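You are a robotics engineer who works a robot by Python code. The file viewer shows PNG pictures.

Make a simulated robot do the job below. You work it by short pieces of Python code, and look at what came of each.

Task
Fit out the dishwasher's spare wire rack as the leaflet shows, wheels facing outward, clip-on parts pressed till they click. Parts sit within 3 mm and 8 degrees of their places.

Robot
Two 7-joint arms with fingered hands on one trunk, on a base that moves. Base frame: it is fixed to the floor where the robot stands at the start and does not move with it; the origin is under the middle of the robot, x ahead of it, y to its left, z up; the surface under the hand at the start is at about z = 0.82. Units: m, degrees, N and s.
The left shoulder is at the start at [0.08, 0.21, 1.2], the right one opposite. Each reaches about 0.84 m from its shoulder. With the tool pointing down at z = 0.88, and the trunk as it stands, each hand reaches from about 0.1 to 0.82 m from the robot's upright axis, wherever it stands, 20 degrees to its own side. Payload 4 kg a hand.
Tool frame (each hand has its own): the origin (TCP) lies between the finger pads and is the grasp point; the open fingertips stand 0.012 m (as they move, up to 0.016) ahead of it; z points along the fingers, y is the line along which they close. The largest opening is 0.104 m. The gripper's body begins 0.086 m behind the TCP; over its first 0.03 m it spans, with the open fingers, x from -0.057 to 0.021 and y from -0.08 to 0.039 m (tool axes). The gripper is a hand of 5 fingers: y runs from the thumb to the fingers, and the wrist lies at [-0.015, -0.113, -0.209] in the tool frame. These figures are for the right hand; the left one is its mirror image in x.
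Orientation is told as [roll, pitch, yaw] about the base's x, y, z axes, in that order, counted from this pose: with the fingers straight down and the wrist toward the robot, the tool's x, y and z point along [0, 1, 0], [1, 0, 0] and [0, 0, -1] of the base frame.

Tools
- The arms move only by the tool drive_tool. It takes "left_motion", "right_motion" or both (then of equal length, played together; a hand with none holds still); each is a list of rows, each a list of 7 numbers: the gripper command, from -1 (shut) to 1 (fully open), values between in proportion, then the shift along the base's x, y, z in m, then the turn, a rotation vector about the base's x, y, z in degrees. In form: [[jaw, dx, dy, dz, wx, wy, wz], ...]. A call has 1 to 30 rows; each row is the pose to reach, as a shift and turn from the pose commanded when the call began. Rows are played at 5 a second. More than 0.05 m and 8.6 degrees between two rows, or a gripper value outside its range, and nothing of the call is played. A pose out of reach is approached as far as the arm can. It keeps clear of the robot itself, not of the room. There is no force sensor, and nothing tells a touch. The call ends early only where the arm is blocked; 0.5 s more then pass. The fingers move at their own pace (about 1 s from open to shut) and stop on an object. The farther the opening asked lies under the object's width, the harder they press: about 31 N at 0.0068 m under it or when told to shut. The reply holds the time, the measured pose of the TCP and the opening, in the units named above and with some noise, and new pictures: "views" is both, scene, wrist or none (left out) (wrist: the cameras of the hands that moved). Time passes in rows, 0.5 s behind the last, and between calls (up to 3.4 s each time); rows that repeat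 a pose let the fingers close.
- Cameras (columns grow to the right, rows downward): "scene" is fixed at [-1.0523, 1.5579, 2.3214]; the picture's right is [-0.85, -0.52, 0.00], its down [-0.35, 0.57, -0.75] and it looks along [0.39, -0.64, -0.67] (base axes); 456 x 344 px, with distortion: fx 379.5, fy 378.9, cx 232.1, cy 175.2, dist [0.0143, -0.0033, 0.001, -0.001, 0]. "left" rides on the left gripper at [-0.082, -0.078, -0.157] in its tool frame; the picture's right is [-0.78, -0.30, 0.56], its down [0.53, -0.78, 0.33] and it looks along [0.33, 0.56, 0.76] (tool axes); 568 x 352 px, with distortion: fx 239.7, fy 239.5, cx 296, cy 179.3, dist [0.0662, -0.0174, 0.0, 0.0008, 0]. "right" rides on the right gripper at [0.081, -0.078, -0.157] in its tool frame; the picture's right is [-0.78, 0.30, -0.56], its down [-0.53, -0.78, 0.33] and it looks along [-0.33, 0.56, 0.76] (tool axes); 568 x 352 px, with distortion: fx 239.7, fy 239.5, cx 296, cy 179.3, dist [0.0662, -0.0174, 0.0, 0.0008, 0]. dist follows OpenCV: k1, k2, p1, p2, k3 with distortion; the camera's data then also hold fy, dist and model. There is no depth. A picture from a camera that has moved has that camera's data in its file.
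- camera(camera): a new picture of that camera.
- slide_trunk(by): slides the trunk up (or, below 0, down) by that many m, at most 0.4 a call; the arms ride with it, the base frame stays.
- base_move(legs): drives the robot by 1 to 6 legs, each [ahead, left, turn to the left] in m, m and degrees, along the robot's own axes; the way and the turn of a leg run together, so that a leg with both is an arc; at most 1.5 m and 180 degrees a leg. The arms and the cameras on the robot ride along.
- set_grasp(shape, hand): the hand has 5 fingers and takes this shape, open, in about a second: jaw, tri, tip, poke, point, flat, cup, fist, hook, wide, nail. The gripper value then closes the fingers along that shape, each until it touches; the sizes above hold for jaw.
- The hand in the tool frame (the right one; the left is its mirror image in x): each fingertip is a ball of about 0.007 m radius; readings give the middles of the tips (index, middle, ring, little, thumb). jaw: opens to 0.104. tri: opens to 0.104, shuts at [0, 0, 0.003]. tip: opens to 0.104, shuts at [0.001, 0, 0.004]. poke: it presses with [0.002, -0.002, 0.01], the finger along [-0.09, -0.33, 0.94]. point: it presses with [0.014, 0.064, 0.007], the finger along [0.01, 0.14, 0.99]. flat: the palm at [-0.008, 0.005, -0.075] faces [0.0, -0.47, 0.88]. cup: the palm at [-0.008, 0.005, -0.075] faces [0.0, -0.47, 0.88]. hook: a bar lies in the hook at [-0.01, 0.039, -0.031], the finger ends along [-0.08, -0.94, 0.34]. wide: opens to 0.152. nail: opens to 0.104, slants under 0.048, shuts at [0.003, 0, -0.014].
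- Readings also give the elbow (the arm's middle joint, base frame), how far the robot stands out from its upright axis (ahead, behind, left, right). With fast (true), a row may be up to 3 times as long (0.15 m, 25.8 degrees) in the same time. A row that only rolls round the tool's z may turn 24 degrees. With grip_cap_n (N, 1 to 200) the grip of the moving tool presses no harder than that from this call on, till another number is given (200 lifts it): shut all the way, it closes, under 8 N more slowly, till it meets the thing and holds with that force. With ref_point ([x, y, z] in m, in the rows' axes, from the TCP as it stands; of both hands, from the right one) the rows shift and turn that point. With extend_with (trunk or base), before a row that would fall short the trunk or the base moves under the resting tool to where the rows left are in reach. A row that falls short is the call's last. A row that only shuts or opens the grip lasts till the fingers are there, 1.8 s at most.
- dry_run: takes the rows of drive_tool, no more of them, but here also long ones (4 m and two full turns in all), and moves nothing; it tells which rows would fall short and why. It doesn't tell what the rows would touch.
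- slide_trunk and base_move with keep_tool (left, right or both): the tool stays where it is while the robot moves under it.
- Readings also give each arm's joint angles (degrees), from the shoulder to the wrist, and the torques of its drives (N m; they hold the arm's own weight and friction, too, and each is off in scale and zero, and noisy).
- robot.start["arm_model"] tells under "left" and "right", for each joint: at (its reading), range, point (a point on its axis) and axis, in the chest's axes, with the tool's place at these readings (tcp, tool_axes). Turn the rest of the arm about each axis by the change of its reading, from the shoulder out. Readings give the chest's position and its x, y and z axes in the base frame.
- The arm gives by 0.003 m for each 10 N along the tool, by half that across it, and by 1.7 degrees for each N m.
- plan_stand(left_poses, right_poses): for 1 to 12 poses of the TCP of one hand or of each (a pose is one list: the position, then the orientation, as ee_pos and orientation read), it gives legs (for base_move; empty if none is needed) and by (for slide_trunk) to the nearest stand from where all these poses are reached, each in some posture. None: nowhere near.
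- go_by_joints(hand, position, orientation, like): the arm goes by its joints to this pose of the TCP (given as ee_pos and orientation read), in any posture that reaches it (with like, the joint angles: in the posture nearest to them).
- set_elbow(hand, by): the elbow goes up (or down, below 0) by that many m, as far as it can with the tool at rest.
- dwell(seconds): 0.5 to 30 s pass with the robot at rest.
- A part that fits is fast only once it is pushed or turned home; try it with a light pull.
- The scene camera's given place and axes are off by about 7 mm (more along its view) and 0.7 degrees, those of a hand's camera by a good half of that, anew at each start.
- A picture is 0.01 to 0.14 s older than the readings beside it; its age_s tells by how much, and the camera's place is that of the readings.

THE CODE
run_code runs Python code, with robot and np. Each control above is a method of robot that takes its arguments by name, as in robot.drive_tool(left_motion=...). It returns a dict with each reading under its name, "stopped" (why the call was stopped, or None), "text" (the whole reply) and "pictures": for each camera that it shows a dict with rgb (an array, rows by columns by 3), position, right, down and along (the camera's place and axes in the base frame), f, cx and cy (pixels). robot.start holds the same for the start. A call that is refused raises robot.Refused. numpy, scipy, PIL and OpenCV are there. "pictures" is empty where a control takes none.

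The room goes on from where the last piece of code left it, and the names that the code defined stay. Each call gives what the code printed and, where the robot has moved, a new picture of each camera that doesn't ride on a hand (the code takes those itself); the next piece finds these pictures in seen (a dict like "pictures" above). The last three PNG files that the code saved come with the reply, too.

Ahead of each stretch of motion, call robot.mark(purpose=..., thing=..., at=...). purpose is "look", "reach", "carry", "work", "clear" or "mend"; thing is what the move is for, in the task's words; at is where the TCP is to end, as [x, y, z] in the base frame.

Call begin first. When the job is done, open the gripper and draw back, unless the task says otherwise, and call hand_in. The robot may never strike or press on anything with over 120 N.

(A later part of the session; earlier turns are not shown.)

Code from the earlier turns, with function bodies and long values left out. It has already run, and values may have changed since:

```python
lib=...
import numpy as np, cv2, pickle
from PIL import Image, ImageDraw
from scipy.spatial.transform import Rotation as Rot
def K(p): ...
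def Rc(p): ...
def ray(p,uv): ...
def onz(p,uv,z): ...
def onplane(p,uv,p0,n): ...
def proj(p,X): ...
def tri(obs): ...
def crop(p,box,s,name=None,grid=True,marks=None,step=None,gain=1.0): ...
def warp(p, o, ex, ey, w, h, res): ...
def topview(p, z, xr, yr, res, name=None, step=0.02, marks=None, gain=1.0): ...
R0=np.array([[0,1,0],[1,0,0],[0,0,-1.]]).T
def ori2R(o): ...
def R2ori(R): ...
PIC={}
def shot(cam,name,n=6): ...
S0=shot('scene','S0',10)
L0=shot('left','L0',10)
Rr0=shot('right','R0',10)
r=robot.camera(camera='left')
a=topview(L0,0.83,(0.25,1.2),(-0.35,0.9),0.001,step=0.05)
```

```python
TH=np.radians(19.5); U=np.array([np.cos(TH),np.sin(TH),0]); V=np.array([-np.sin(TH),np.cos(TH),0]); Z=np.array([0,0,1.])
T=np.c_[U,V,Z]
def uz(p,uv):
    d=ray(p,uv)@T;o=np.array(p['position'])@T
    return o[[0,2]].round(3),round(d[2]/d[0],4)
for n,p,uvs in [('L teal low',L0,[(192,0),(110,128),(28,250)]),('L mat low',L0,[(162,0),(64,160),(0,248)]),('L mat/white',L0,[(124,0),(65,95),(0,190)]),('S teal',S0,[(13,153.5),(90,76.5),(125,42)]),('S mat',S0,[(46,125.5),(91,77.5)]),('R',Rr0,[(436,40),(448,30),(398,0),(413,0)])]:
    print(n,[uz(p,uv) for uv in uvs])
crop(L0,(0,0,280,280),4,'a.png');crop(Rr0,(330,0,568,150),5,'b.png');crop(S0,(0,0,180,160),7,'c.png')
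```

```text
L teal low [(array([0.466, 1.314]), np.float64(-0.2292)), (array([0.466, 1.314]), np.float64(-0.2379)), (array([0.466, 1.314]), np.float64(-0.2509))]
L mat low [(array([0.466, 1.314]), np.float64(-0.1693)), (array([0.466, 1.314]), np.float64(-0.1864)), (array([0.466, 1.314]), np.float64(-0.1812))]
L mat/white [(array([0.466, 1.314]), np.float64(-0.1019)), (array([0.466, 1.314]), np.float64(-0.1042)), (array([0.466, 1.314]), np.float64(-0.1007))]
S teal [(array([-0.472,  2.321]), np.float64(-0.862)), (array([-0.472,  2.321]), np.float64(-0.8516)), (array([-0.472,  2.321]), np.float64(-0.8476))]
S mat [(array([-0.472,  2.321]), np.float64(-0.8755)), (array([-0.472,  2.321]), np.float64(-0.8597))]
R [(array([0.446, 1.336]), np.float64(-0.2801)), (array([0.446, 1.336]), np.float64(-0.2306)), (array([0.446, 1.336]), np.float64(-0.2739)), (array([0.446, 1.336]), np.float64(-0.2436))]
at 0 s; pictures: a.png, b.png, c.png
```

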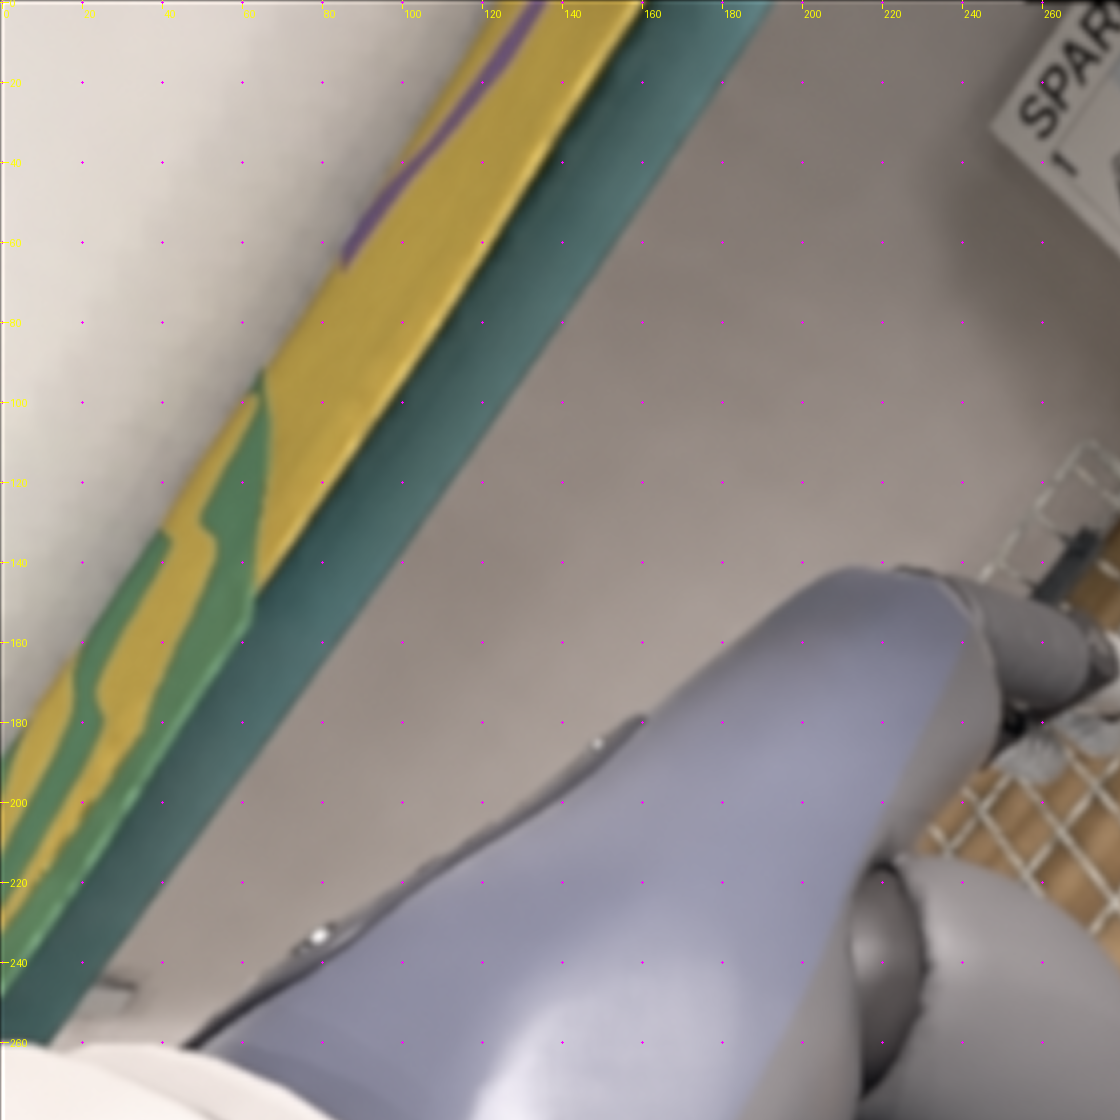

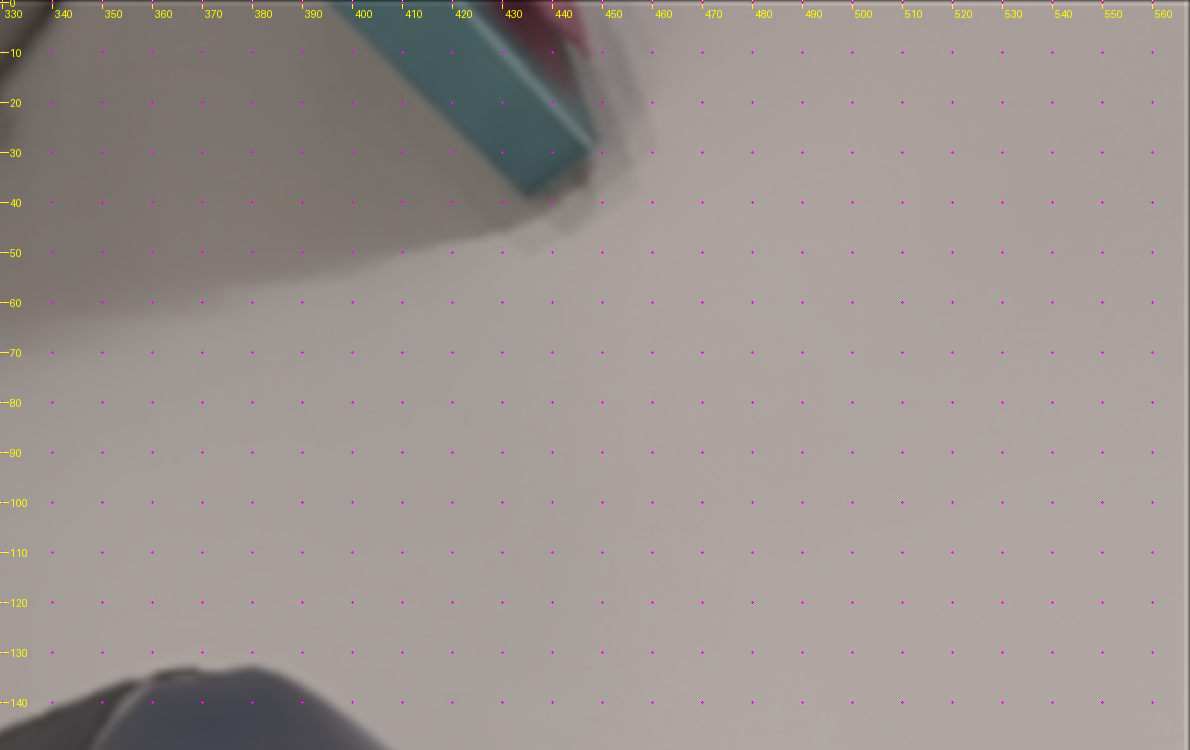

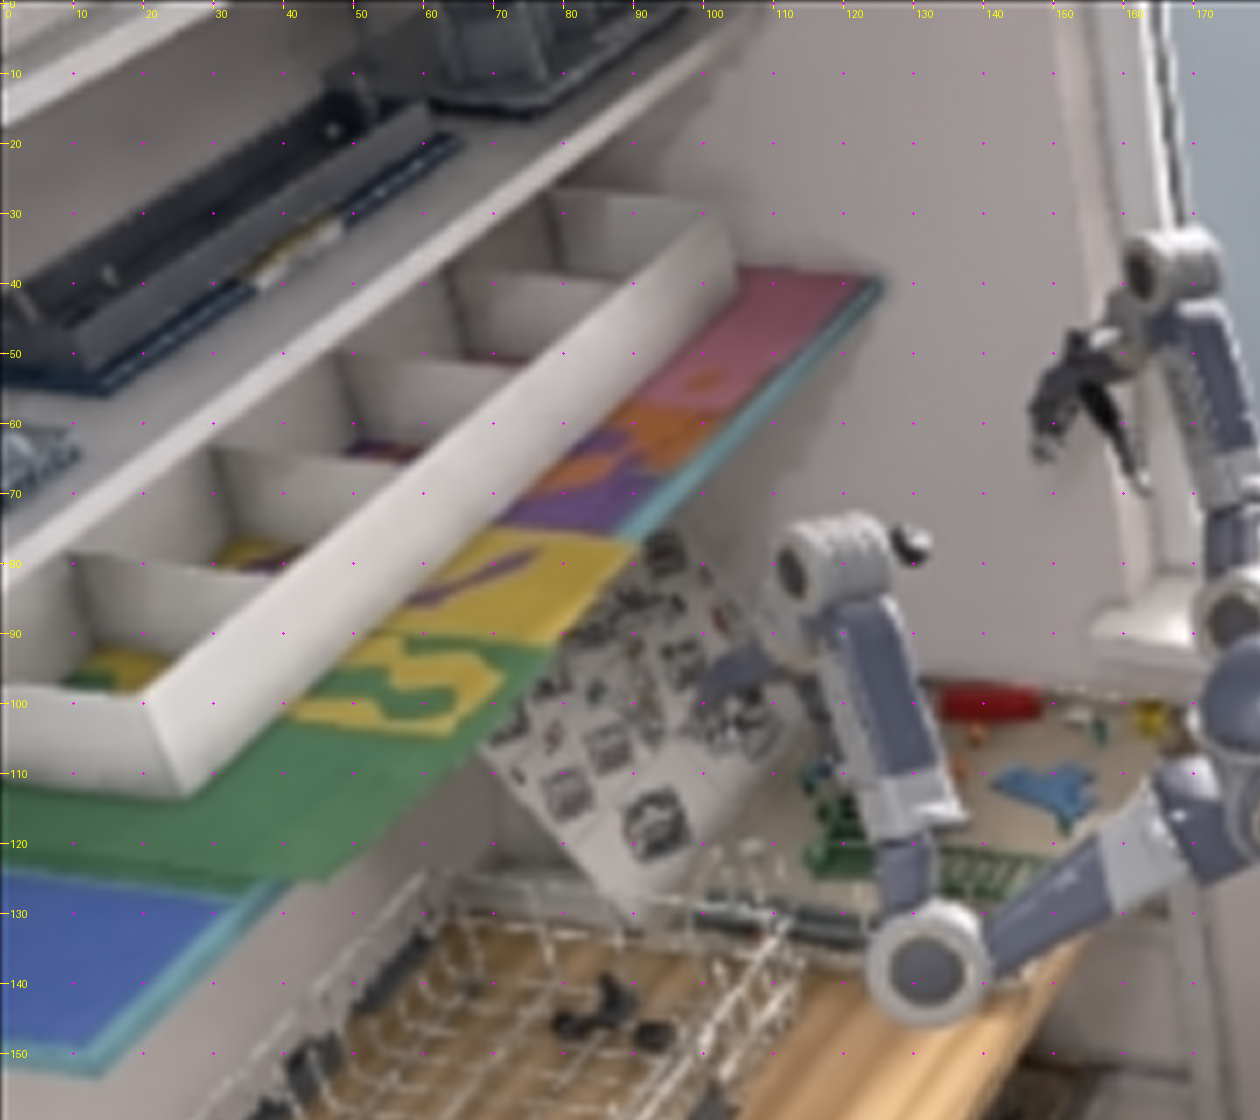

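```python
P=[]
for a,b in [((365.8,8),(185,16.5)),((378.5,23.5),(180,39)),((345,81),(94,9.5)),((411,15),(205,74.5)),((400,50),(171,76))]:
    X,e=tri([(L0,a),(Rr0,b)]);P.append(X);print((X@T).round(3),e)
lib2=r'''
from scipy.optimize import least_squares
AM=robot.start['arm_model']
def fk(h,q,pts=False):
    m=AM[h];M=np.eye(4);P=[]
    for i in range(7):
        p=np.array(m['point'][i]);a=np.array(m['axis'][i]);a=a/np.linalg.norm(a)
        P.append(M[:3,:3]@p+M[:3,3])
        R=cv2.Rodrigues(a*np.radians(q[i]-m['at'][i]))[0]
        A=np.eye(4);A[:3,:3]=R;A[:3,3]=p-R@p;M=M@A
    tcp=M[:3,:3]@np.array(m['tcp'])+M[:3,3];R=M[:3,:3]@np.array(m['tool_axes']).T
    return (tcp,R,np.array(P)) if pts else (tcp,R)
def ik(h,pos,R,q0,chest):
    cp,cR=chest
    p=cR.T@(np.array(pos)-cp);Rl=cR.T@R
    rg=np.array(AM[h]['range']);q0=np.clip(np.array(q0,float),rg[:,0]+1e-3,rg[:,1]-1e-3)
    def f(q):
        t,r=fk(h,q)
        return np.r_[(t-p)*1000,np.degrees(Rot.from_matrix(r@Rl.T).as_rotvec())*3,(q-q0)*0.01]
    s=least_squares(f,q0,bounds=(rg[:,0],rg[:,1]),max_nfev=60)
    t,r,P=fk(h,s.x,True)
    return s.x,np.linalg.norm(s.fun[:6]),P@cR.T+cp
def Rz(a): return Rot.from_euler('z',a,degrees=True).as_matrix()
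def RV(v): return Rot.from_rotvec(v,degrees=True).as_matrix()
CAMP={'left':np.array([-0.082,-0.078,-0.157]),'right':np.array([0.081,-0.078,-0.157])}
'''
open('lib2.py','w').write(lib2);exec(lib2)
st=robot.start
CAMR={}
for h,p in [('left',L0),('right',Rr0)]:
    R=ori2R(st[h+'_orientation']);CAMR[h]=R.T@Rc(p);print(h,R.T@(p['position']-np.array(st[h+'_ee_pos'])),CAMR[h].T.round(3))
for h in ['left','right']:
    t,r,P_=fk(h,AM[h]['at'],True);print(((P_-t)@r).round(3))
print(robot.dry_run.__doc__)
```

```text
[ 0.94  -0.21   0.941] [[-0.7, -0.8], [-0.3, 1.3]]
[ 0.919 -0.211  0.903] [[-0.8, -0.8], [-0.3, 1.3]]
[ 0.906 -0.075  0.884] [[-0.6, -0.6], [-0.2, 1.2]]
[ 0.896 -0.275  0.862] [[-1.1, -1.0], [-0.5, 1.4]]
[ 0.879 -0.212  0.832] [[-0.7, -0.6], [-0.3, 1.0]]
left [-0.08186426 -0.07811515 -0.1558639 ] [[-0.776 -0.297  0.557]
 [ 0.536 -0.775  0.334]
 [ 0.333  0.557  0.761]]
right [ 0.08119152 -0.0773423  -0.15684194] [[-0.775  0.298 -0.557]
 [-0.536 -0.777  0.331]
 [-0.334  0.555  0.762]]
[[-0.126 -0.399 -0.111]
 [-0.126 -0.399 -0.041]
 [-0.057 -0.345 -0.018]
 [ 0.105 -0.23   0.053]
 [ 0.066 -0.202 -0.033]
 [ 0.015 -0.114 -0.209]
 [ 0.015 -0.071 -0.153]]
[[-0.063 -0.49  -0.09 ]
 [-0.063 -0.49  -0.02 ]
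 [-0.027 -0.41  -0.002]
 [ 0.061 -0.228  0.058]
 [ 0.031 -0.203 -0.032]
 [-0.015 -0.113 -0.209]
 [-0.015 -0.071 -0.153]]
None
at 0 s; pictures: none, as the robot has not moved
```

```python
lib3=r'''
from scipy.spatial.transform import Slerp
def W(p): return T@np.array(p,float)
def Tb(p): return np.array(p,float)@T
def Rt(r,p,y): return T@ori2R([r,p,y])
def oriT(R): return R2ori(T.T@R).round(1)
CMD={};JAW={'left':1.,'right':1.};LAST={'r':robot.start}
def campose(h,pos,R):
    p=dict(PIC['L0' if h=='left' else 'R0']);M=R@CAMR[h]
    p.update(position=np.array(pos)+R@CAMP[h],right=M[:,0],down=M[:,1],along=M[:,2]);return p
def toolof(p):
    h=p['cam'];R=Rc(p)@CAMR[h].T;return p['position']-R@CAMP[h],R
def meas(h,n=8):
    ps=[robot.camera(camera=h)['pictures'][h] for i in range(n)]
    p={k:np.mean([q[k] for q in ps],0) for k in ['position','right','down','along']};p['cam']=h
    return toolof(p)
def sync(hs=('left','right')):
    for h in hs: CMD[h]=meas(h)
def path(h,wps,vmax=0.04,wmax=7.5,ease=True,n=None):
    # wps: list of (pos,R,jaw) in base frame; returns absolute poses
    P=[CMD[h][0]]+[np.array(w[0],float) for w in wps];Rs=[CMD[h][1]]+[w[1] for w in wps];J=[JAW[h]]+[w[2] for w in wps]
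    L=[max(np.linalg.norm(P[i+1]-P[i])/vmax,np.degrees(Rot.from_matrix(Rs[i+1]@Rs[i].T).magnitude())/wmax,1e-3) for i in range(len(wps))]
    S=np.r_[0,np.cumsum(L)]
    if n is None: n=max(1,int(np.ceil(S[-1]+(1.0 if ease and S[-1]>2 else 0)-1e-6)))
    w=np.ones(n)
    if ease and n>3: w[0]=w[-1]=0.5
    s=np.cumsum(w)/w.sum()*S[-1];s[-1]=S[-1]
    sl=Slerp(S,Rot.from_matrix(Rs));P=np.array(P)
    return [(np.array([np.interp(t,S,P[:,k]) for k in range(3)]),sl(min(t,S[-1])).as_matrix(),float(np.interp(t,S,J))) for t in s]
def rows(h,poses):
    p0,R0_=CMD[h];out=[];prev=np.zeros(3)
    for p,R,j in poses:
        rv=Rot.from_matrix(R@R0_.T).as_rotvec(degrees=True)
        out.append([float(np.clip(j,-1,1))]+list(map(float,p-p0))+list(map(float,rv)))
    return out
def report(r,hs=('left','right')):
    LAST['r']=r
    print('t',r['time_s'],'stopped',r['stopped'],'base',r['robot x, y, heading'],'chest',r['chest position'])
    for h in hs:
        pos=np.array(r[h+'_ee_pos']);R=ori2R(r[h+'_orientation'])
        e=(Tb(pos-CMD[h][0])*1000).round(1) if h in CMD else None
        er=(Rot.from_matrix(R@CMD[h][1].T).as_rotvec(degrees=True)@T).round(1) if h in CMD else None
        print(' ',h,'uvz',Tb(pos).round(4),'ori',oriT(R),'err',e,er,'w',r[h+'_grip_width'],'elb',Tb(r[h+'_elbow']).round(3),'\n    q',r[h+'_joint angles'],'tq',r[h+'_joint torques'])
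def play(poses,dry=False,quiet=False,**kw):
    # poses: {hand:[(p,R,j)...]}
    n=max(len(v) for v in poses.values())
    poses={h:v+[v[-1]]*(n-len(v)) for h,v in poses.items()}
    if dry:
        k=max(1,int(np.ceil(n/30)))
        r=robot.dry_run(**{h+'_motion':rows(h,v[::-1][::k][::-1]) for h,v in poses.items()});print(r['text']);return r
    for i in range(0,n,30):
        r=robot.drive_tool(**{h+'_motion':rows(h,v[i:i+30]) for h,v in poses.items()},**kw)
        for h,v in poses.items():
            w=v[i:i+30][-1];CMD[h]=(w[0],w[1]);JAW[h]=w[2]
        if r['stopped']: print('STOPPED',r['text'][:600]);break
    LAST['r']=r
    if not quiet: report(r,list(poses))
    return r
def go(h,wps,dry=False,vmax=0.04,wmax=7.5,ease=True,**kw):
    return play({h:path(h,wps,vmax,wmax,ease)},dry,**kw)
def go2(lw,rw,dry=False,vmax=0.04,**kw):
    n=max(len(path('left',lw,vmax)),len(path('right',rw,vmax)))
    return play({'left':path('left',lw,vmax,n=n),'right':path('right',rw,vmax,n=n)},dry,**kw)
def mark(purpose,thing,at): robot.mark(purpose=purpose,thing=thing,at=[float(x) for x in at])
def baseto(u,v,head=19.5,**kw):
    x,y,hd=LAST['r']['robot x, y, heading'];d=W([u,v,0])[:2]-np.array([x,y])
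    dth=np.radians(head-hd)
    a=np.radians(hd)+dth/2;c,s=np.cos(a),np.sin(a)
    k=1 if abs(dth)<1e-6 else (dth/2)/np.sin(dth/2)
    leg=[float(k*(c*d[0]+s*d[1])),float(k*(-s*d[0]+c*d[1])),float(head-hd)]
    r=robot.base_move(legs=[leg],**kw);sync();report(r);return r
def chest_at(u,v,z=1.2,head=19.5): return (W([u,v,z]),Rz(head))
'''
open('lib3.py','w').write(lib3);exec(lib3)
sync();print({h:(CMD[h][0].round(4),R2ori(CMD[h][1]).round(2)) for h in CMD})
ps=np.array([robot.camera(camera='left')['pictures']['left']['position'] for i in range(10)]);print(ps.std(0))
LN=W([-0.872,0,0.489]);LUP=W([0.489,0,0.872]);LP0=W([0.879,-0.212,0.832])
Image.fromarray(np.hstack([warp(p,LP0+LUP*0.34+V*0.25,-V,-LUP,0.5,0.36,0.0007) for p in (L0,Rr0)])).save('a.png')
```

```text
{'left': (array([0.4818, 0.3368, 1.157 ]), array([0. , 0.1, 0.1])), 'right': (array([ 0.5734, -0.1449,  1.1795]), array([-0.1,  0. , -0.1]))}
[0.00000000e+00 5.55111512e-17 0.00000000e+00]
at 0 s; pictures: a.png
```

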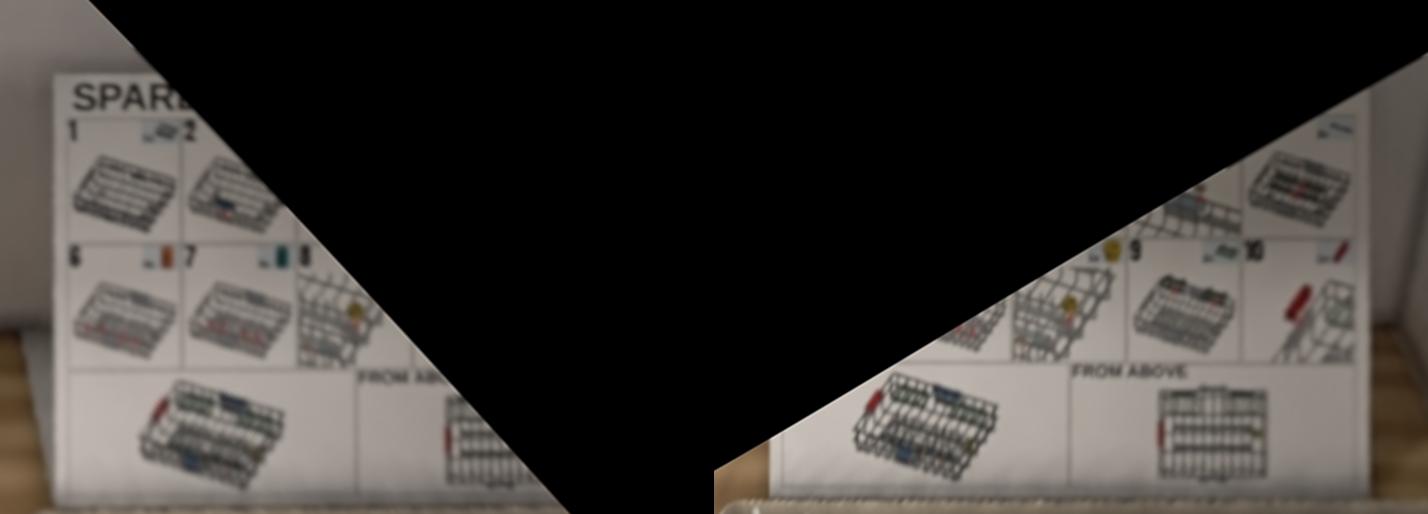

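```python
def handpts(h,shut=True):
    # spheres (x,y,z,r) right hand
    s=[(0.081,-0.078,-0.157,0.028),(-0.015,-0.113,-0.209,0.055),(-0.015,-0.071,-0.153,0.042),(-0.015,-0.03,-0.11,0.04),(-0.015,0.0,-0.085,0.042)]
    for x in (0.008,-0.011,-0.028,-0.045):
        if shut: s+=[(x,0.04,-0.06,0.014),(x,0.035,-0.025,0.012),(x,0.008,0.004,0.009)]
        else: s+=[(x,0.04,-0.06,0.014),(x,0.062,-0.03,0.012),(x,0.06,0.004,0.009)]
    s+=[(0.005,-0.04,-0.07,0.02),(0,-0.03 if shut else -0.055,-0.035,0.013),(0,-0.008 if shut else -0.06,0.003,0.009)]
    s=np.array(s)
    if h=='left': s[:,0]*=-1
    return s
def leafpt(a,b): return LP0+V*(0.212-a)+LUP*b   # a from left edge, b from bottom
def score(x,h,tg,verbose=False):
    pos=W(x[:3]);R=Rt(*x[3:]);s=handpts(h);P=pos+s[:,:3]@R.T;Pt=P@T
    cl=min(((P-LP0)@LN-s[:,3]).min(),(Pt[:,1]+0.48-s[:,3]).min(),(Pt[:,2]-0.88-s[:,3]).min(),(1.23-Pt[:,2]-s[:,3]).min())
    c=campose(h,pos,R);uv=proj(c,tg)
    J=np.stack([proj(c,tg+V*0.001)-uv,proj(c,tg+LUP*0.001)-uv],-1);sv=np.linalg.svd(J,compute_uv=False)[:,1]
    out=np.maximum(0,np.maximum(np.maximum(6-uv[:,0],uv[:,0]-562),np.maximum(6-uv[:,1],uv[:,1]-346))).max()
    d=tg-c['position'];d/=np.linalg.norm(d,axis=1)[:,None];q=P[3:]-c['position'];t=d@q.T
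    dist=np.sqrt(np.maximum(0,(q**2).sum(1)[None]-t**2))-s[3:,3][None];occ=np.maximum(0,0.005-dist[t>0]).max() if (t>0).any() else 0
    if verbose: print('clear',cl,'out',out,'occ',occ,'px/mm',sv.min(),sv.mean())
    return -sv.min()-0.5*sv.mean()+50*max(0,0.03-cl)+0.02*min(out,500)+50*occ+1e-5*(x[3]**2+(x[4]+20)**2+x[5]**2)
from scipy.optimize import differential_evolution as de
for h,ar,br in [('right',(0.01,0.41),(0.03,0.29)),('right',(0.01,0.25),(0.09,0.27)),('right',(0.17,0.41),(0.01,0.27)),('left',(0.01,0.25),(0.09,0.27)),('left',(0.17,0.41),(0.01,0.27))]:
    tg=np.array([leafpt(a,b) for a in np.linspace(*ar,7) for b in np.linspace(*br,5)])
    r=de(score,[(0.7,0.98),(-0.42,0.15),(0.9,1.15),(-50,50),(-70,20),(-60,60)],args=(h,tg),maxiter=60,popsize=12,seed=1,polish=False)
    print(h,ar,br,r.x.round(3));score(r.x,h,tg,True)
```

```text
right (0.01, 0.41) (0.03, 0.29) [  0.702  -0.109   1.08   22.189 -42.345 -58.868]
clear 0.03224958220552925 out 0.0 occ 0.0 px/mm 0.25314638678745444 0.5427182862861685
right (0.01, 0.25) (0.09, 0.27) [  0.888  -0.268   0.968  34.227 -25.637 -14.725]
clear 0.0300620971974061 out 0.0 occ 0.0 px/mm 0.9652671463479254 1.0308591817713755
right (0.17, 0.41) (0.01, 0.27) [  0.821  -0.372   1.013  17.86  -30.026 -22.157]
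clear 0.03243359591072599 out 0.0 occ 0.0 px/mm 0.6405413999767476 0.8486175799680794
left (0.01, 0.25) (0.09, 0.27) [ 8.7600e-01  1.5000e-02  9.5200e-01 -3.9290e+01 -2.1206e+01  1.5013e+01]
clear 0.03090734427524494 out 0.0 occ 0.0 px/mm 0.9417297412698781 0.9860312553451048
left (0.17, 0.41) (0.01, 0.27) [  0.883  -0.153   0.966 -39.196 -23.336  15.472]
clear 0.031436993559151465 out 0.0 occ 0.0 px/mm 0.949921954273604 0.9798912314603886
at 0 s; pictures: none, as the robot has not moved
```

```python
lw=[(np.array([0.46,0.30,1.06]),ori2R([0,-5,0]),-0.7)]
rw=[(np.array([0.40,-0.25,1.06]),ori2R([0,0,0]),1.0)]
go2(lw,rw,dry=True)
mark('look','leaflet',W([0.876,0.015,0.952]))
r=go2(lw,rw)
r=baseto(0.14,0.0)
L1=shot('left','L1');R1=shot('right','R1')
crop(L1,(0,0,568,352),2.4,'a.png',grid=False);crop(R1,(0,0,568,352),2.4,'b.png',grid=False)
```

```text
every row is in reach
left fingertips at the last pose, as now bent (base frame): [[0.517, 0.293, 1.064], [0.518, 0.31, 1.063], [0.519, 0.327, 1.067], [0.514, 0.342, 1.086], [0.401, 0.299, 1.055]]
right fingertips at the last pose, as now bent (base frame): [[0.457, -0.246, 1.057], [0.458, -0.263, 1.056], [0.458, -0.28, 1.06], [0.456, -0.295, 1.079], [0.34, -0.252, 1.058]]
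t 2.5 stopped None base [-0.0035, -0.004, 0.0] chest [0.0044, 0.0016, 1.1978]
  left uvz [0.5334 0.1291 1.0626] ori [ -0.   -4.7 -19.4] err [-0.4 -0.2  2.6] [0.1 0.3 0.1] w 0.0138 elb [0.313 0.369 1.045] 
    q [65.8, 61.8, -51.0, 117.9, 53.3, -98.9, 25.0] tq [-2.25, 12.23, 3.74, 0.1, -0.52, 0.55, 0.05]
  right uvz [ 0.2918 -0.3697  1.0602] ori [ -0.2   0.  -19.6] err [-1.8 -0.5  0.2] [-0.2  0.1 -0.1] w 0.1035 elb [ 0.269 -0.092  1.136] 
    q [-42.7, 79.6, 63.5, 129.1, -59.4, -108.9, -70.1] tq [0.86, 10.21, -4.74, -0.39, 0.84, 0.05, 0.16]
t 4.4 stopped None base [0.1408, 0.05, 19.9] chest [0.1395, 0.0539, 1.1976]
  left uvz [0.606  0.3041 1.0616] ori [ 0.1 -4.8  0.4] err [-0.1  0.7  0.8] [0.1 0.  0.1] w 0.0139 elb [0.315 0.456 1.044] 
    q [65.9, 61.7, -51.0, 118.1, 53.1, -98.7, 24.9] tq [-1.51, 11.43, 4.18, 0.45, -0.36, 0.55, 0.1]
  right uvz [ 0.5463 -0.2466  1.0587] ori [-0.3  0.1  0.2] err [ 0.2 -1.2 -1.2] [-0.2 -0.1 -0. ] w 0.1035 elb [0.429 0.007 1.137] 
    q [-42.8, 79.6, 63.5, 129.0, -59.4, -108.9, -70.0] tq [0.68, 10.56, -5.66, -0.01, 0.62, 0.01, 0.16]
at 4 s; pictures: scene, a.png, b.png
```

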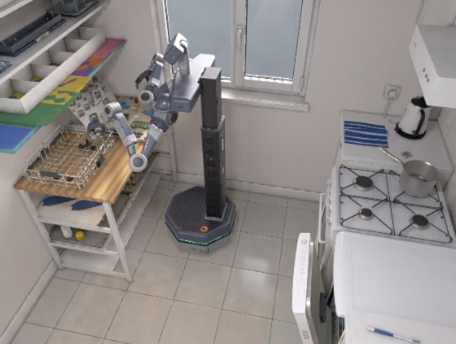

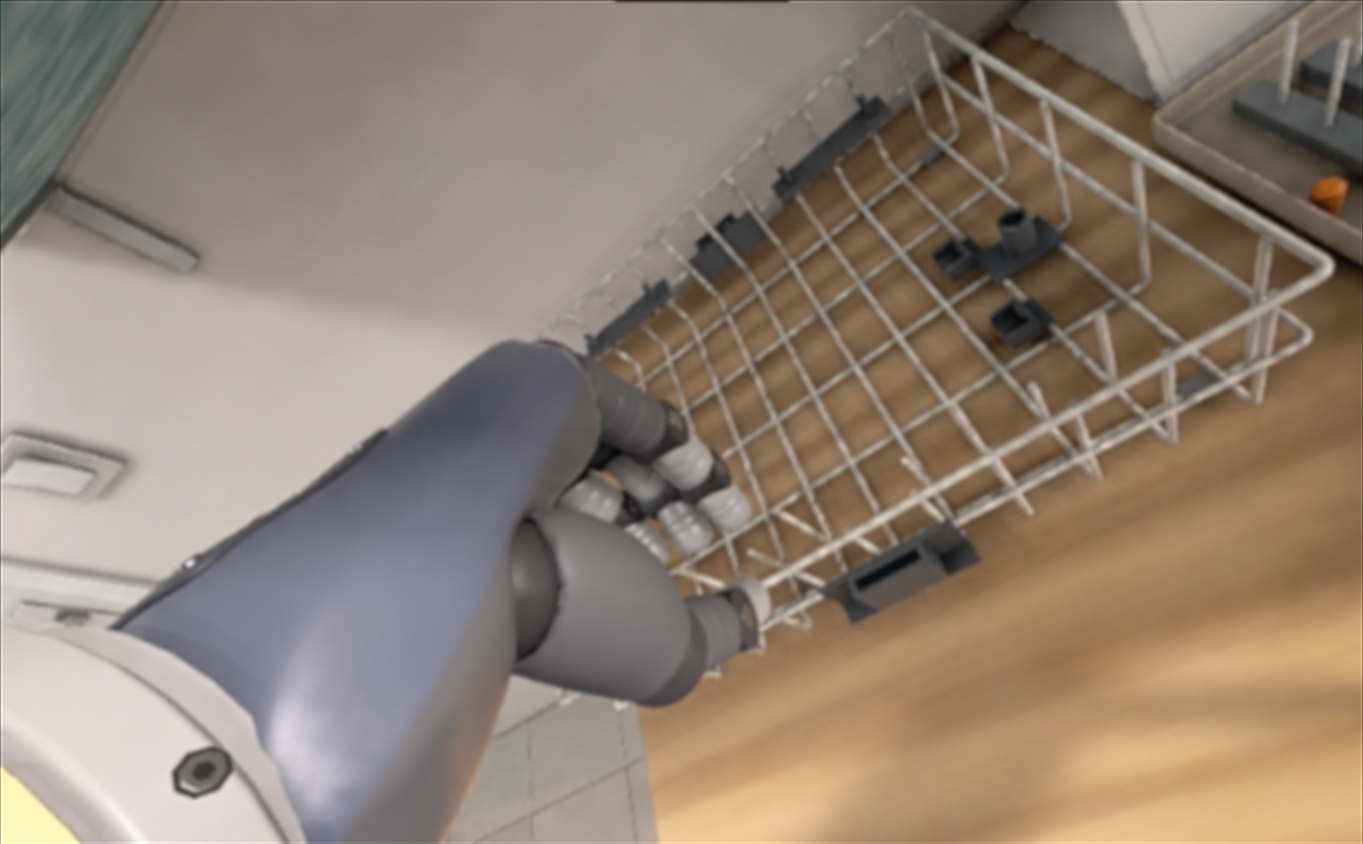

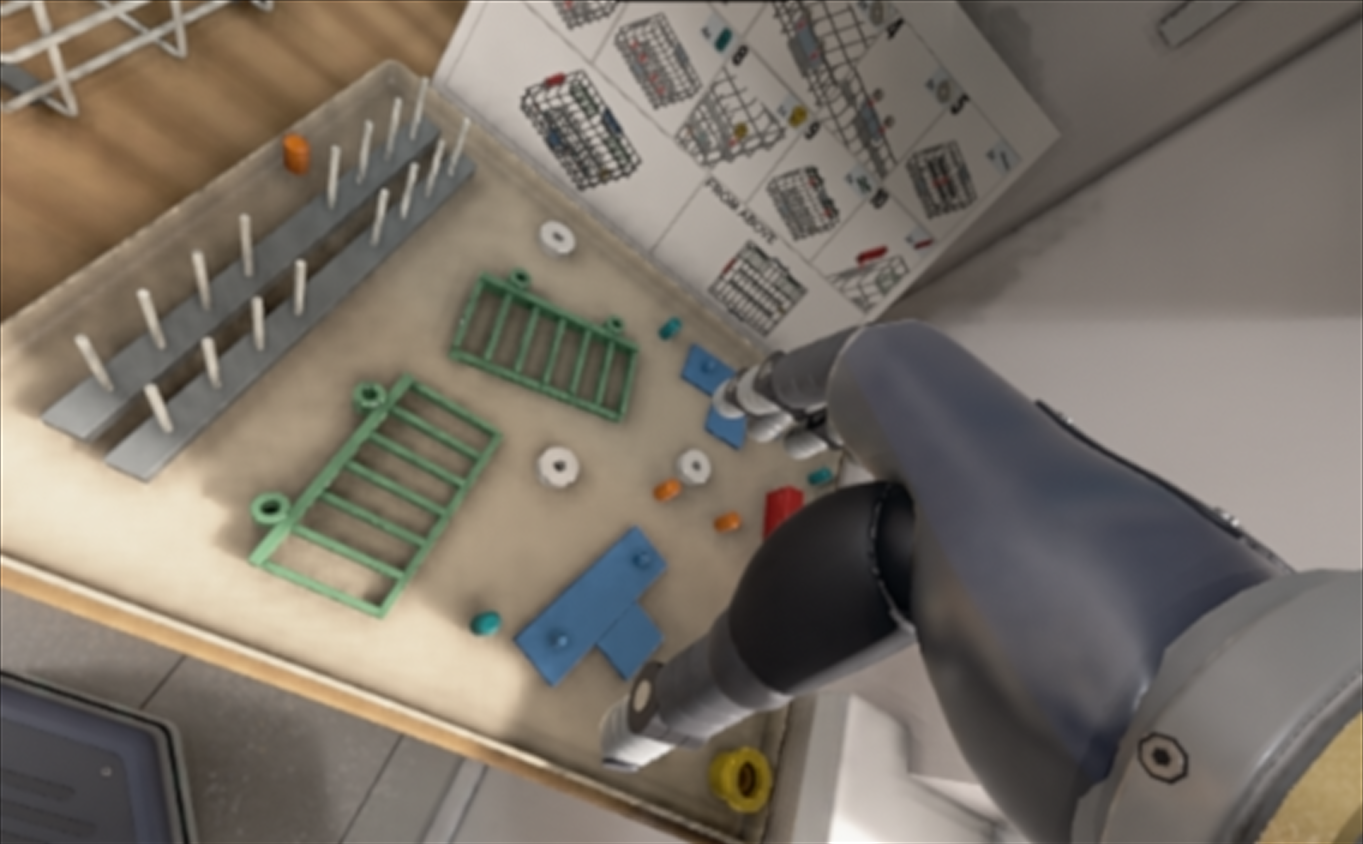

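```python
lw=[(W([0.76,0.14,1.02]),Rt(-22,-14,9),-0.9),(W([0.872,0.015,0.956]),Rt(-39,-21,15),-0.9)]
go('left',lw,dry=True)
mark('look','leaflet',lw[-1][0])
r=go('left',lw)
L2=shot('left','L2',12)
crop(L2,(0,0,568,352),2.4,'a.png',grid=False)
Image.fromarray(warp(L2,leafpt(-0.01,0.31),-V,-LUP,0.30,0.31,0.00025)).save('b.png')
```

```text
every row is in reach
left fingertips at the last pose, as now bent (base frame): [[0.831, 0.307, 0.964], [0.827, 0.32, 0.954], [0.82, 0.334, 0.947], [0.811, 0.352, 0.947], [0.805, 0.296, 0.95]]
t 7.9 stopped None base [0.1409, 0.0499, 19.9] chest [0.1409, 0.0523, 1.1984]
  left uvz [0.8715 0.0155 0.9581] ori [-38.8 -21.1  15.1] err [-0.5  0.5  2.1] [ 0.2 -0.   0.2] w 0.0054 elb [0.435 0.275 0.997] 
    q [13.1, 49.4, -50.7, 65.9, 11.5, -34.5, 65.5] tq [-1.77, 15.38, 3.19, 5.01, -0.38, 0.94, -0.06]
at 8 s; pictures: scene, a.png, b.png
```

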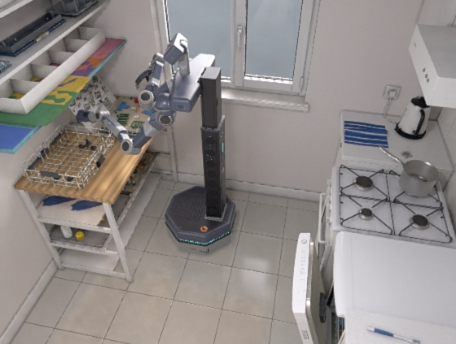

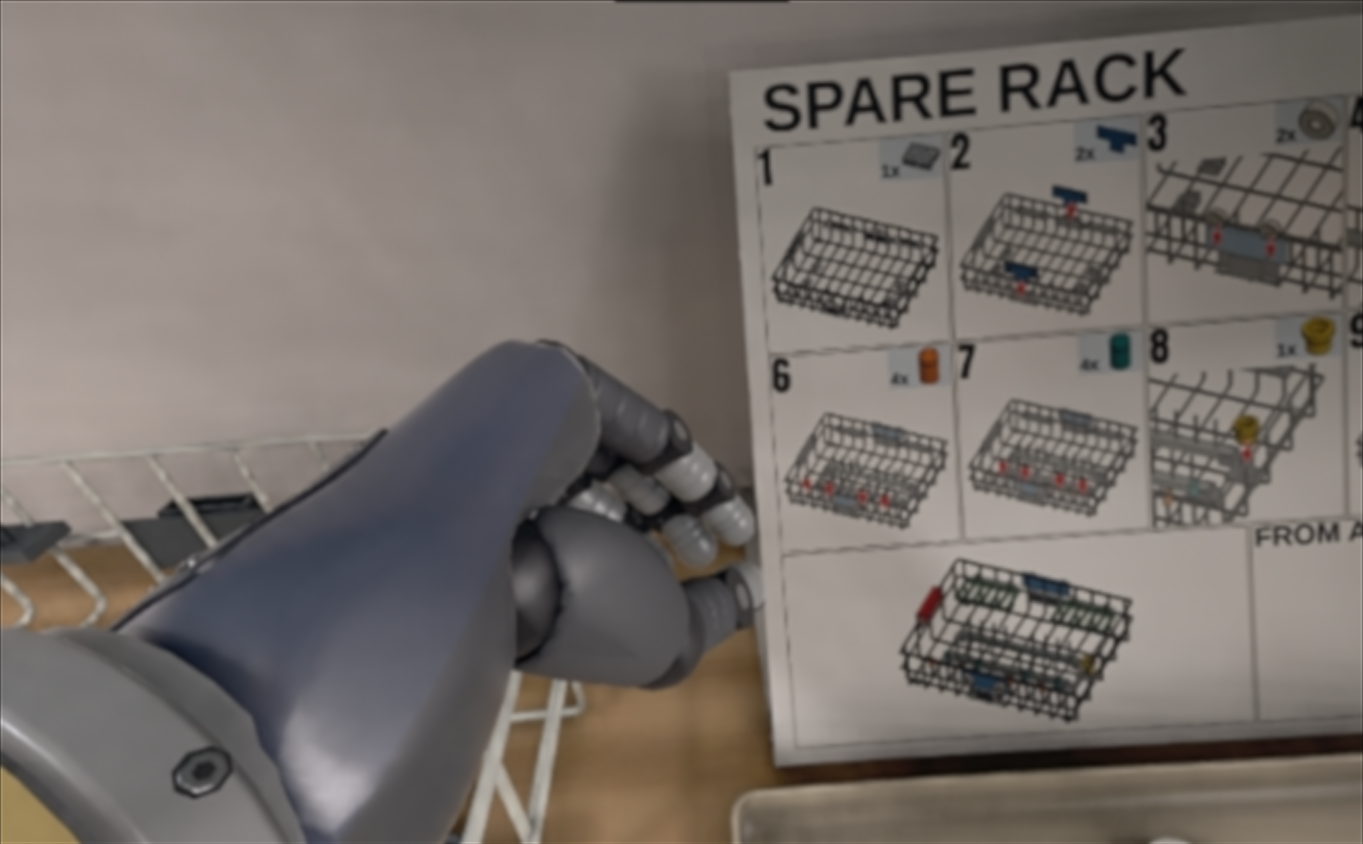

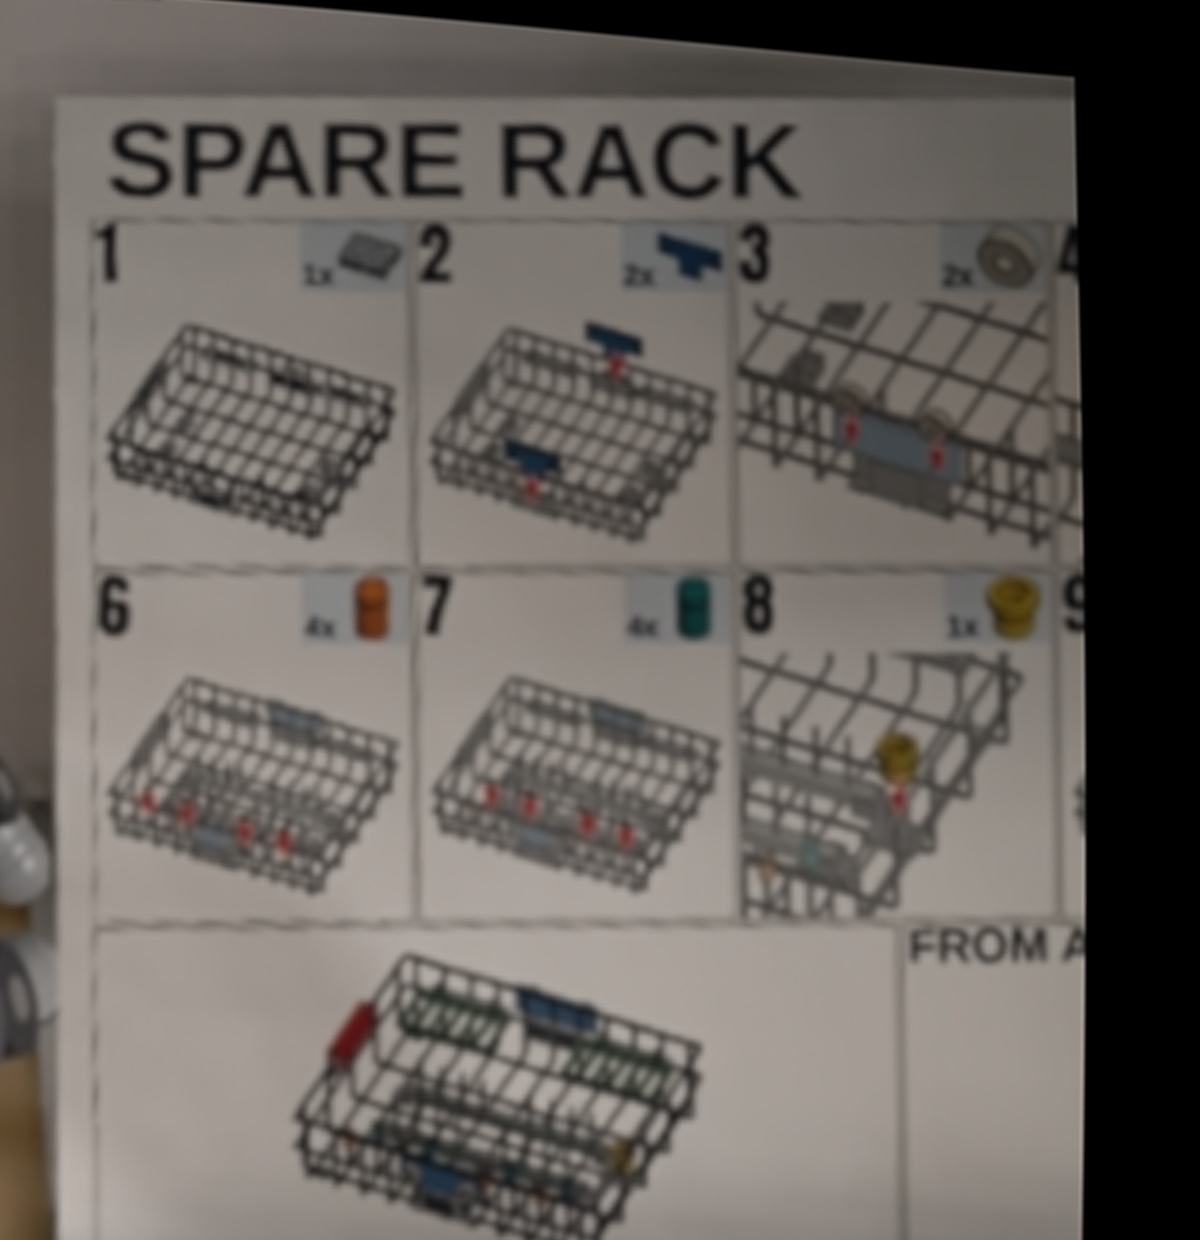

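```python
from scipy.ndimage import gaussian_filter
def sharpen(p,sig=0.9,it=12):
    a=p['rgb'].astype(np.float32)+1;e=a.copy()
    g=lambda x:cv2.GaussianBlur(x,(0,0),sig)
    for i in range(it): e=e*g(a/(g(e)+1e-3))
    q=dict(p);q['rgb']=e-1;return q
L2=shot('left','L2',40);L2s=sharpen(L2,0.9,20)
def lf(p,a0,a1,b0,b1,res,name,gain=1.5):
    Image.fromarray(np.clip(warp(p,leafpt(a0,b1),-V,-LUP,a1-a0,b1-b0,res).astype(float)*gain,0,255).astype(np.uint8)).save(name)
lf(L2s,0.09,0.26,0.165,0.26,0.00012,'a.png',1.8)
lf(L2s,0.01,0.175,0.078,0.17,0.00012,'b.png')
lf(L2s,0.05,0.26,-0.02,0.15,0.00016,'c.png')
```

```text
at 8 s; pictures: a.png, b.png, c.png
```

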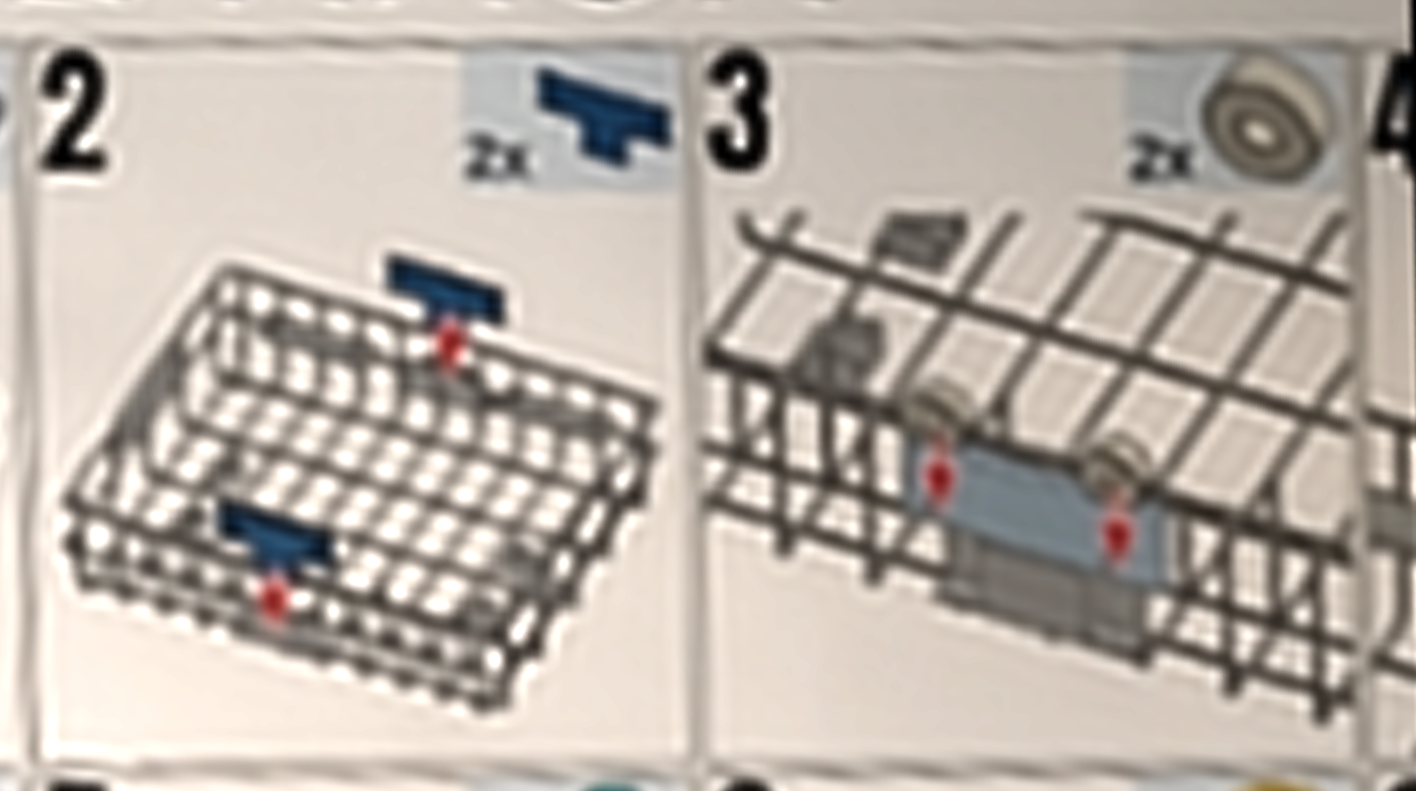

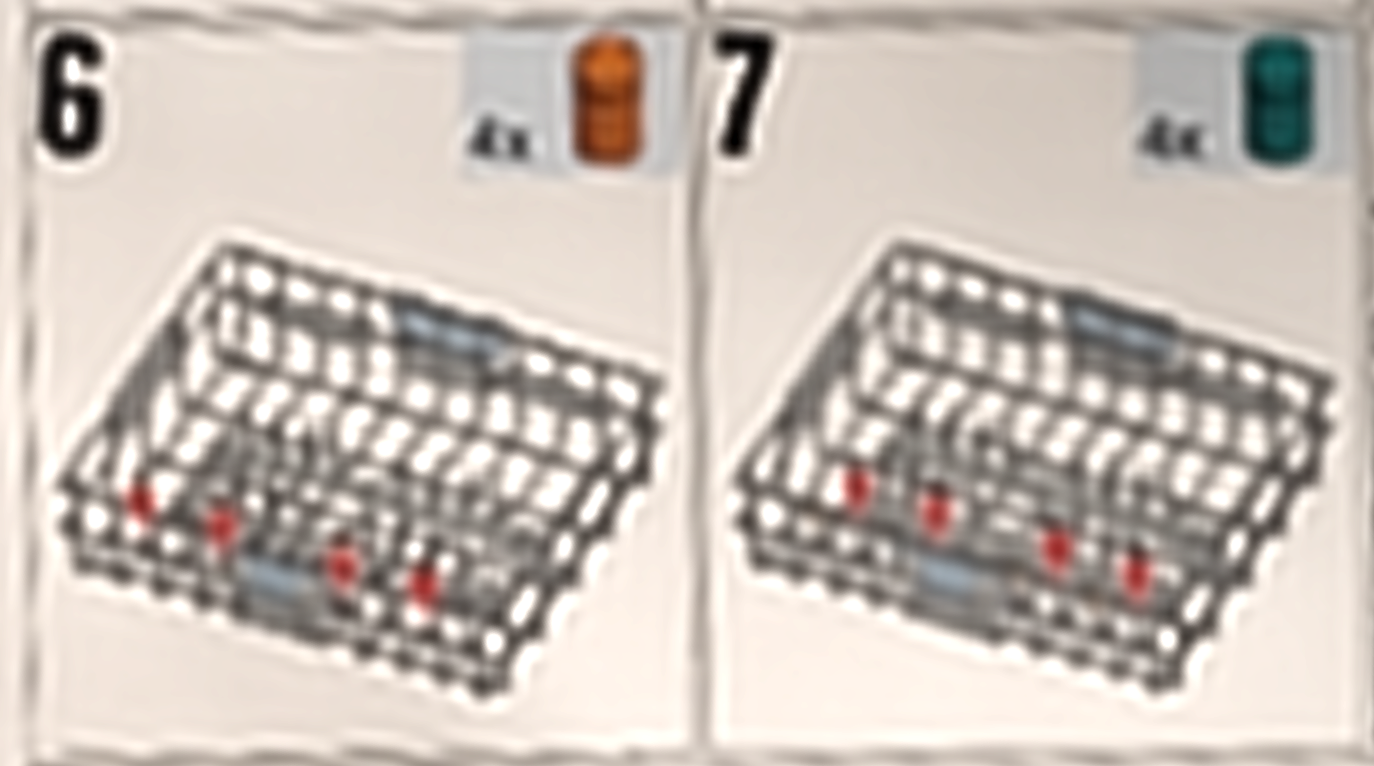

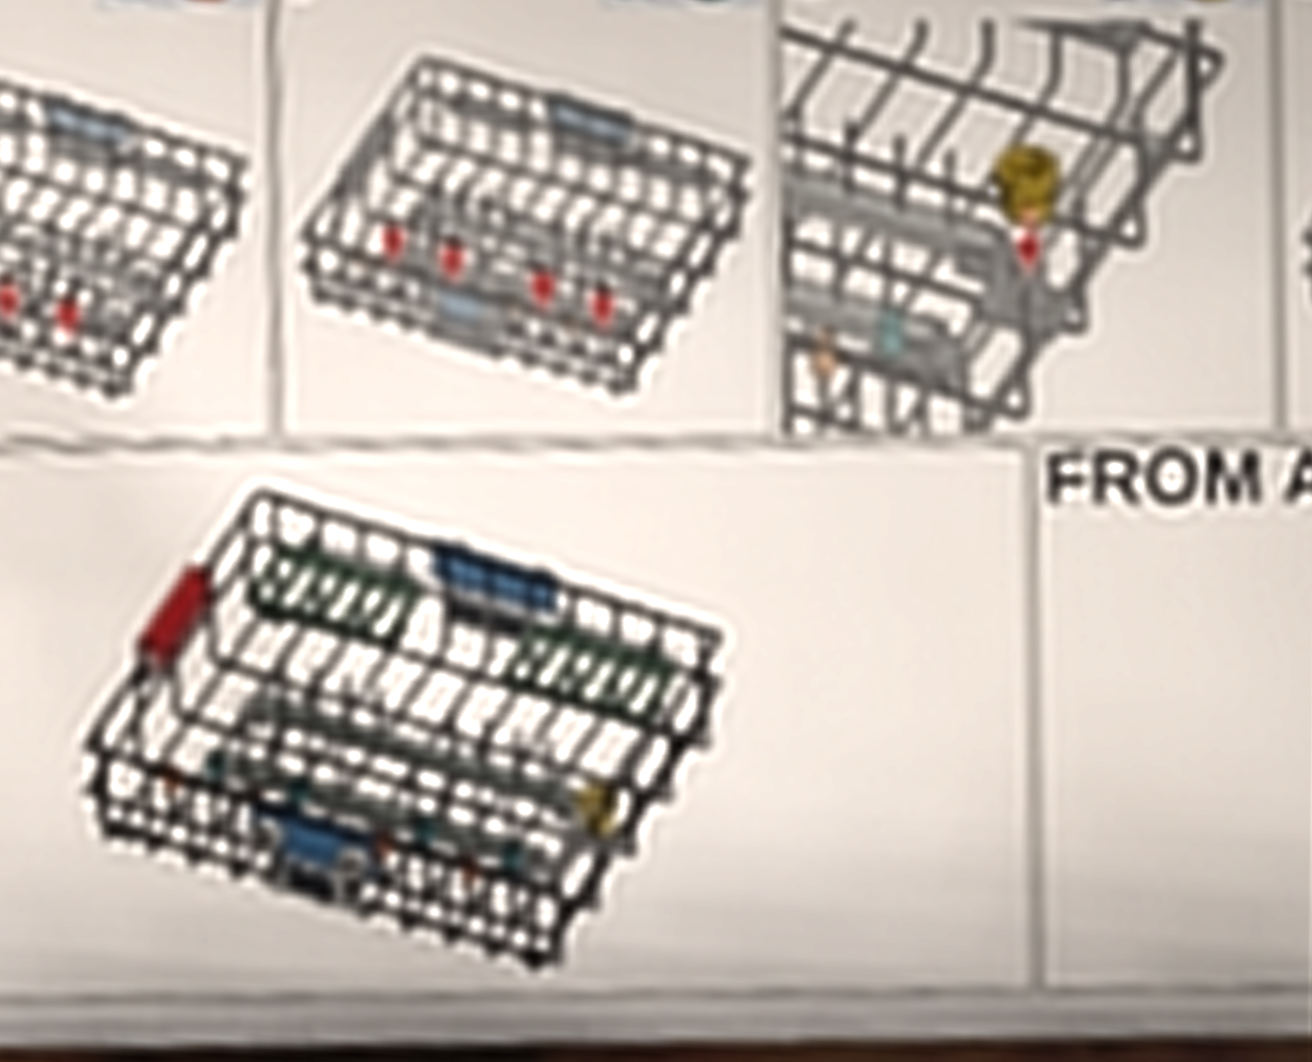

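```python
lw=[(W([0.885,-0.16,0.962]),Rt(-39,-23,15),-0.9)]
go('left',lw,dry=True)
mark('look','leaflet',lw[-1][0])
r=go('left',lw)
L3=shot('left','L3',40);L3s=sharpen(L3,0.9,12)
lf(L3s,0.17,0.43,0.165,0.26,0.00018,'a.png',1.8)
lf(L3s,0.17,0.43,0.075,0.17,0.00018,'b.png')
lf(L3s,0.26,0.38,-0.015,0.085,0.0001,'c.png')
```

```text
every row is in reach
left fingertips at the last pose, as now bent (base frame): [[0.898, 0.144, 0.968], [0.894, 0.157, 0.958], [0.888, 0.171, 0.952], [0.878, 0.188, 0.953], [0.881, 0.138, 0.957]]
t 9.6 stopped None base [0.1409, 0.0499, 19.9] chest [0.1402, 0.0518, 1.1985]
  left uvz [ 0.8835 -0.1611  0.9648] ori [-38.7 -22.9  14.8] err [-1.5 -1.1  2.8] [ 0.2  0.2 -0.1] w 0.0054 elb [0.474 0.148 1.042] 
    q [-17.6, 61.5, -44.5, 38.5, -11.4, -32.7, 91.6] tq [-2.52, 19.71, 2.55, 4.34, -0.77, 0.6, 0.05]
at 10 s; pictures: scene, a.png, b.png, c.png
```

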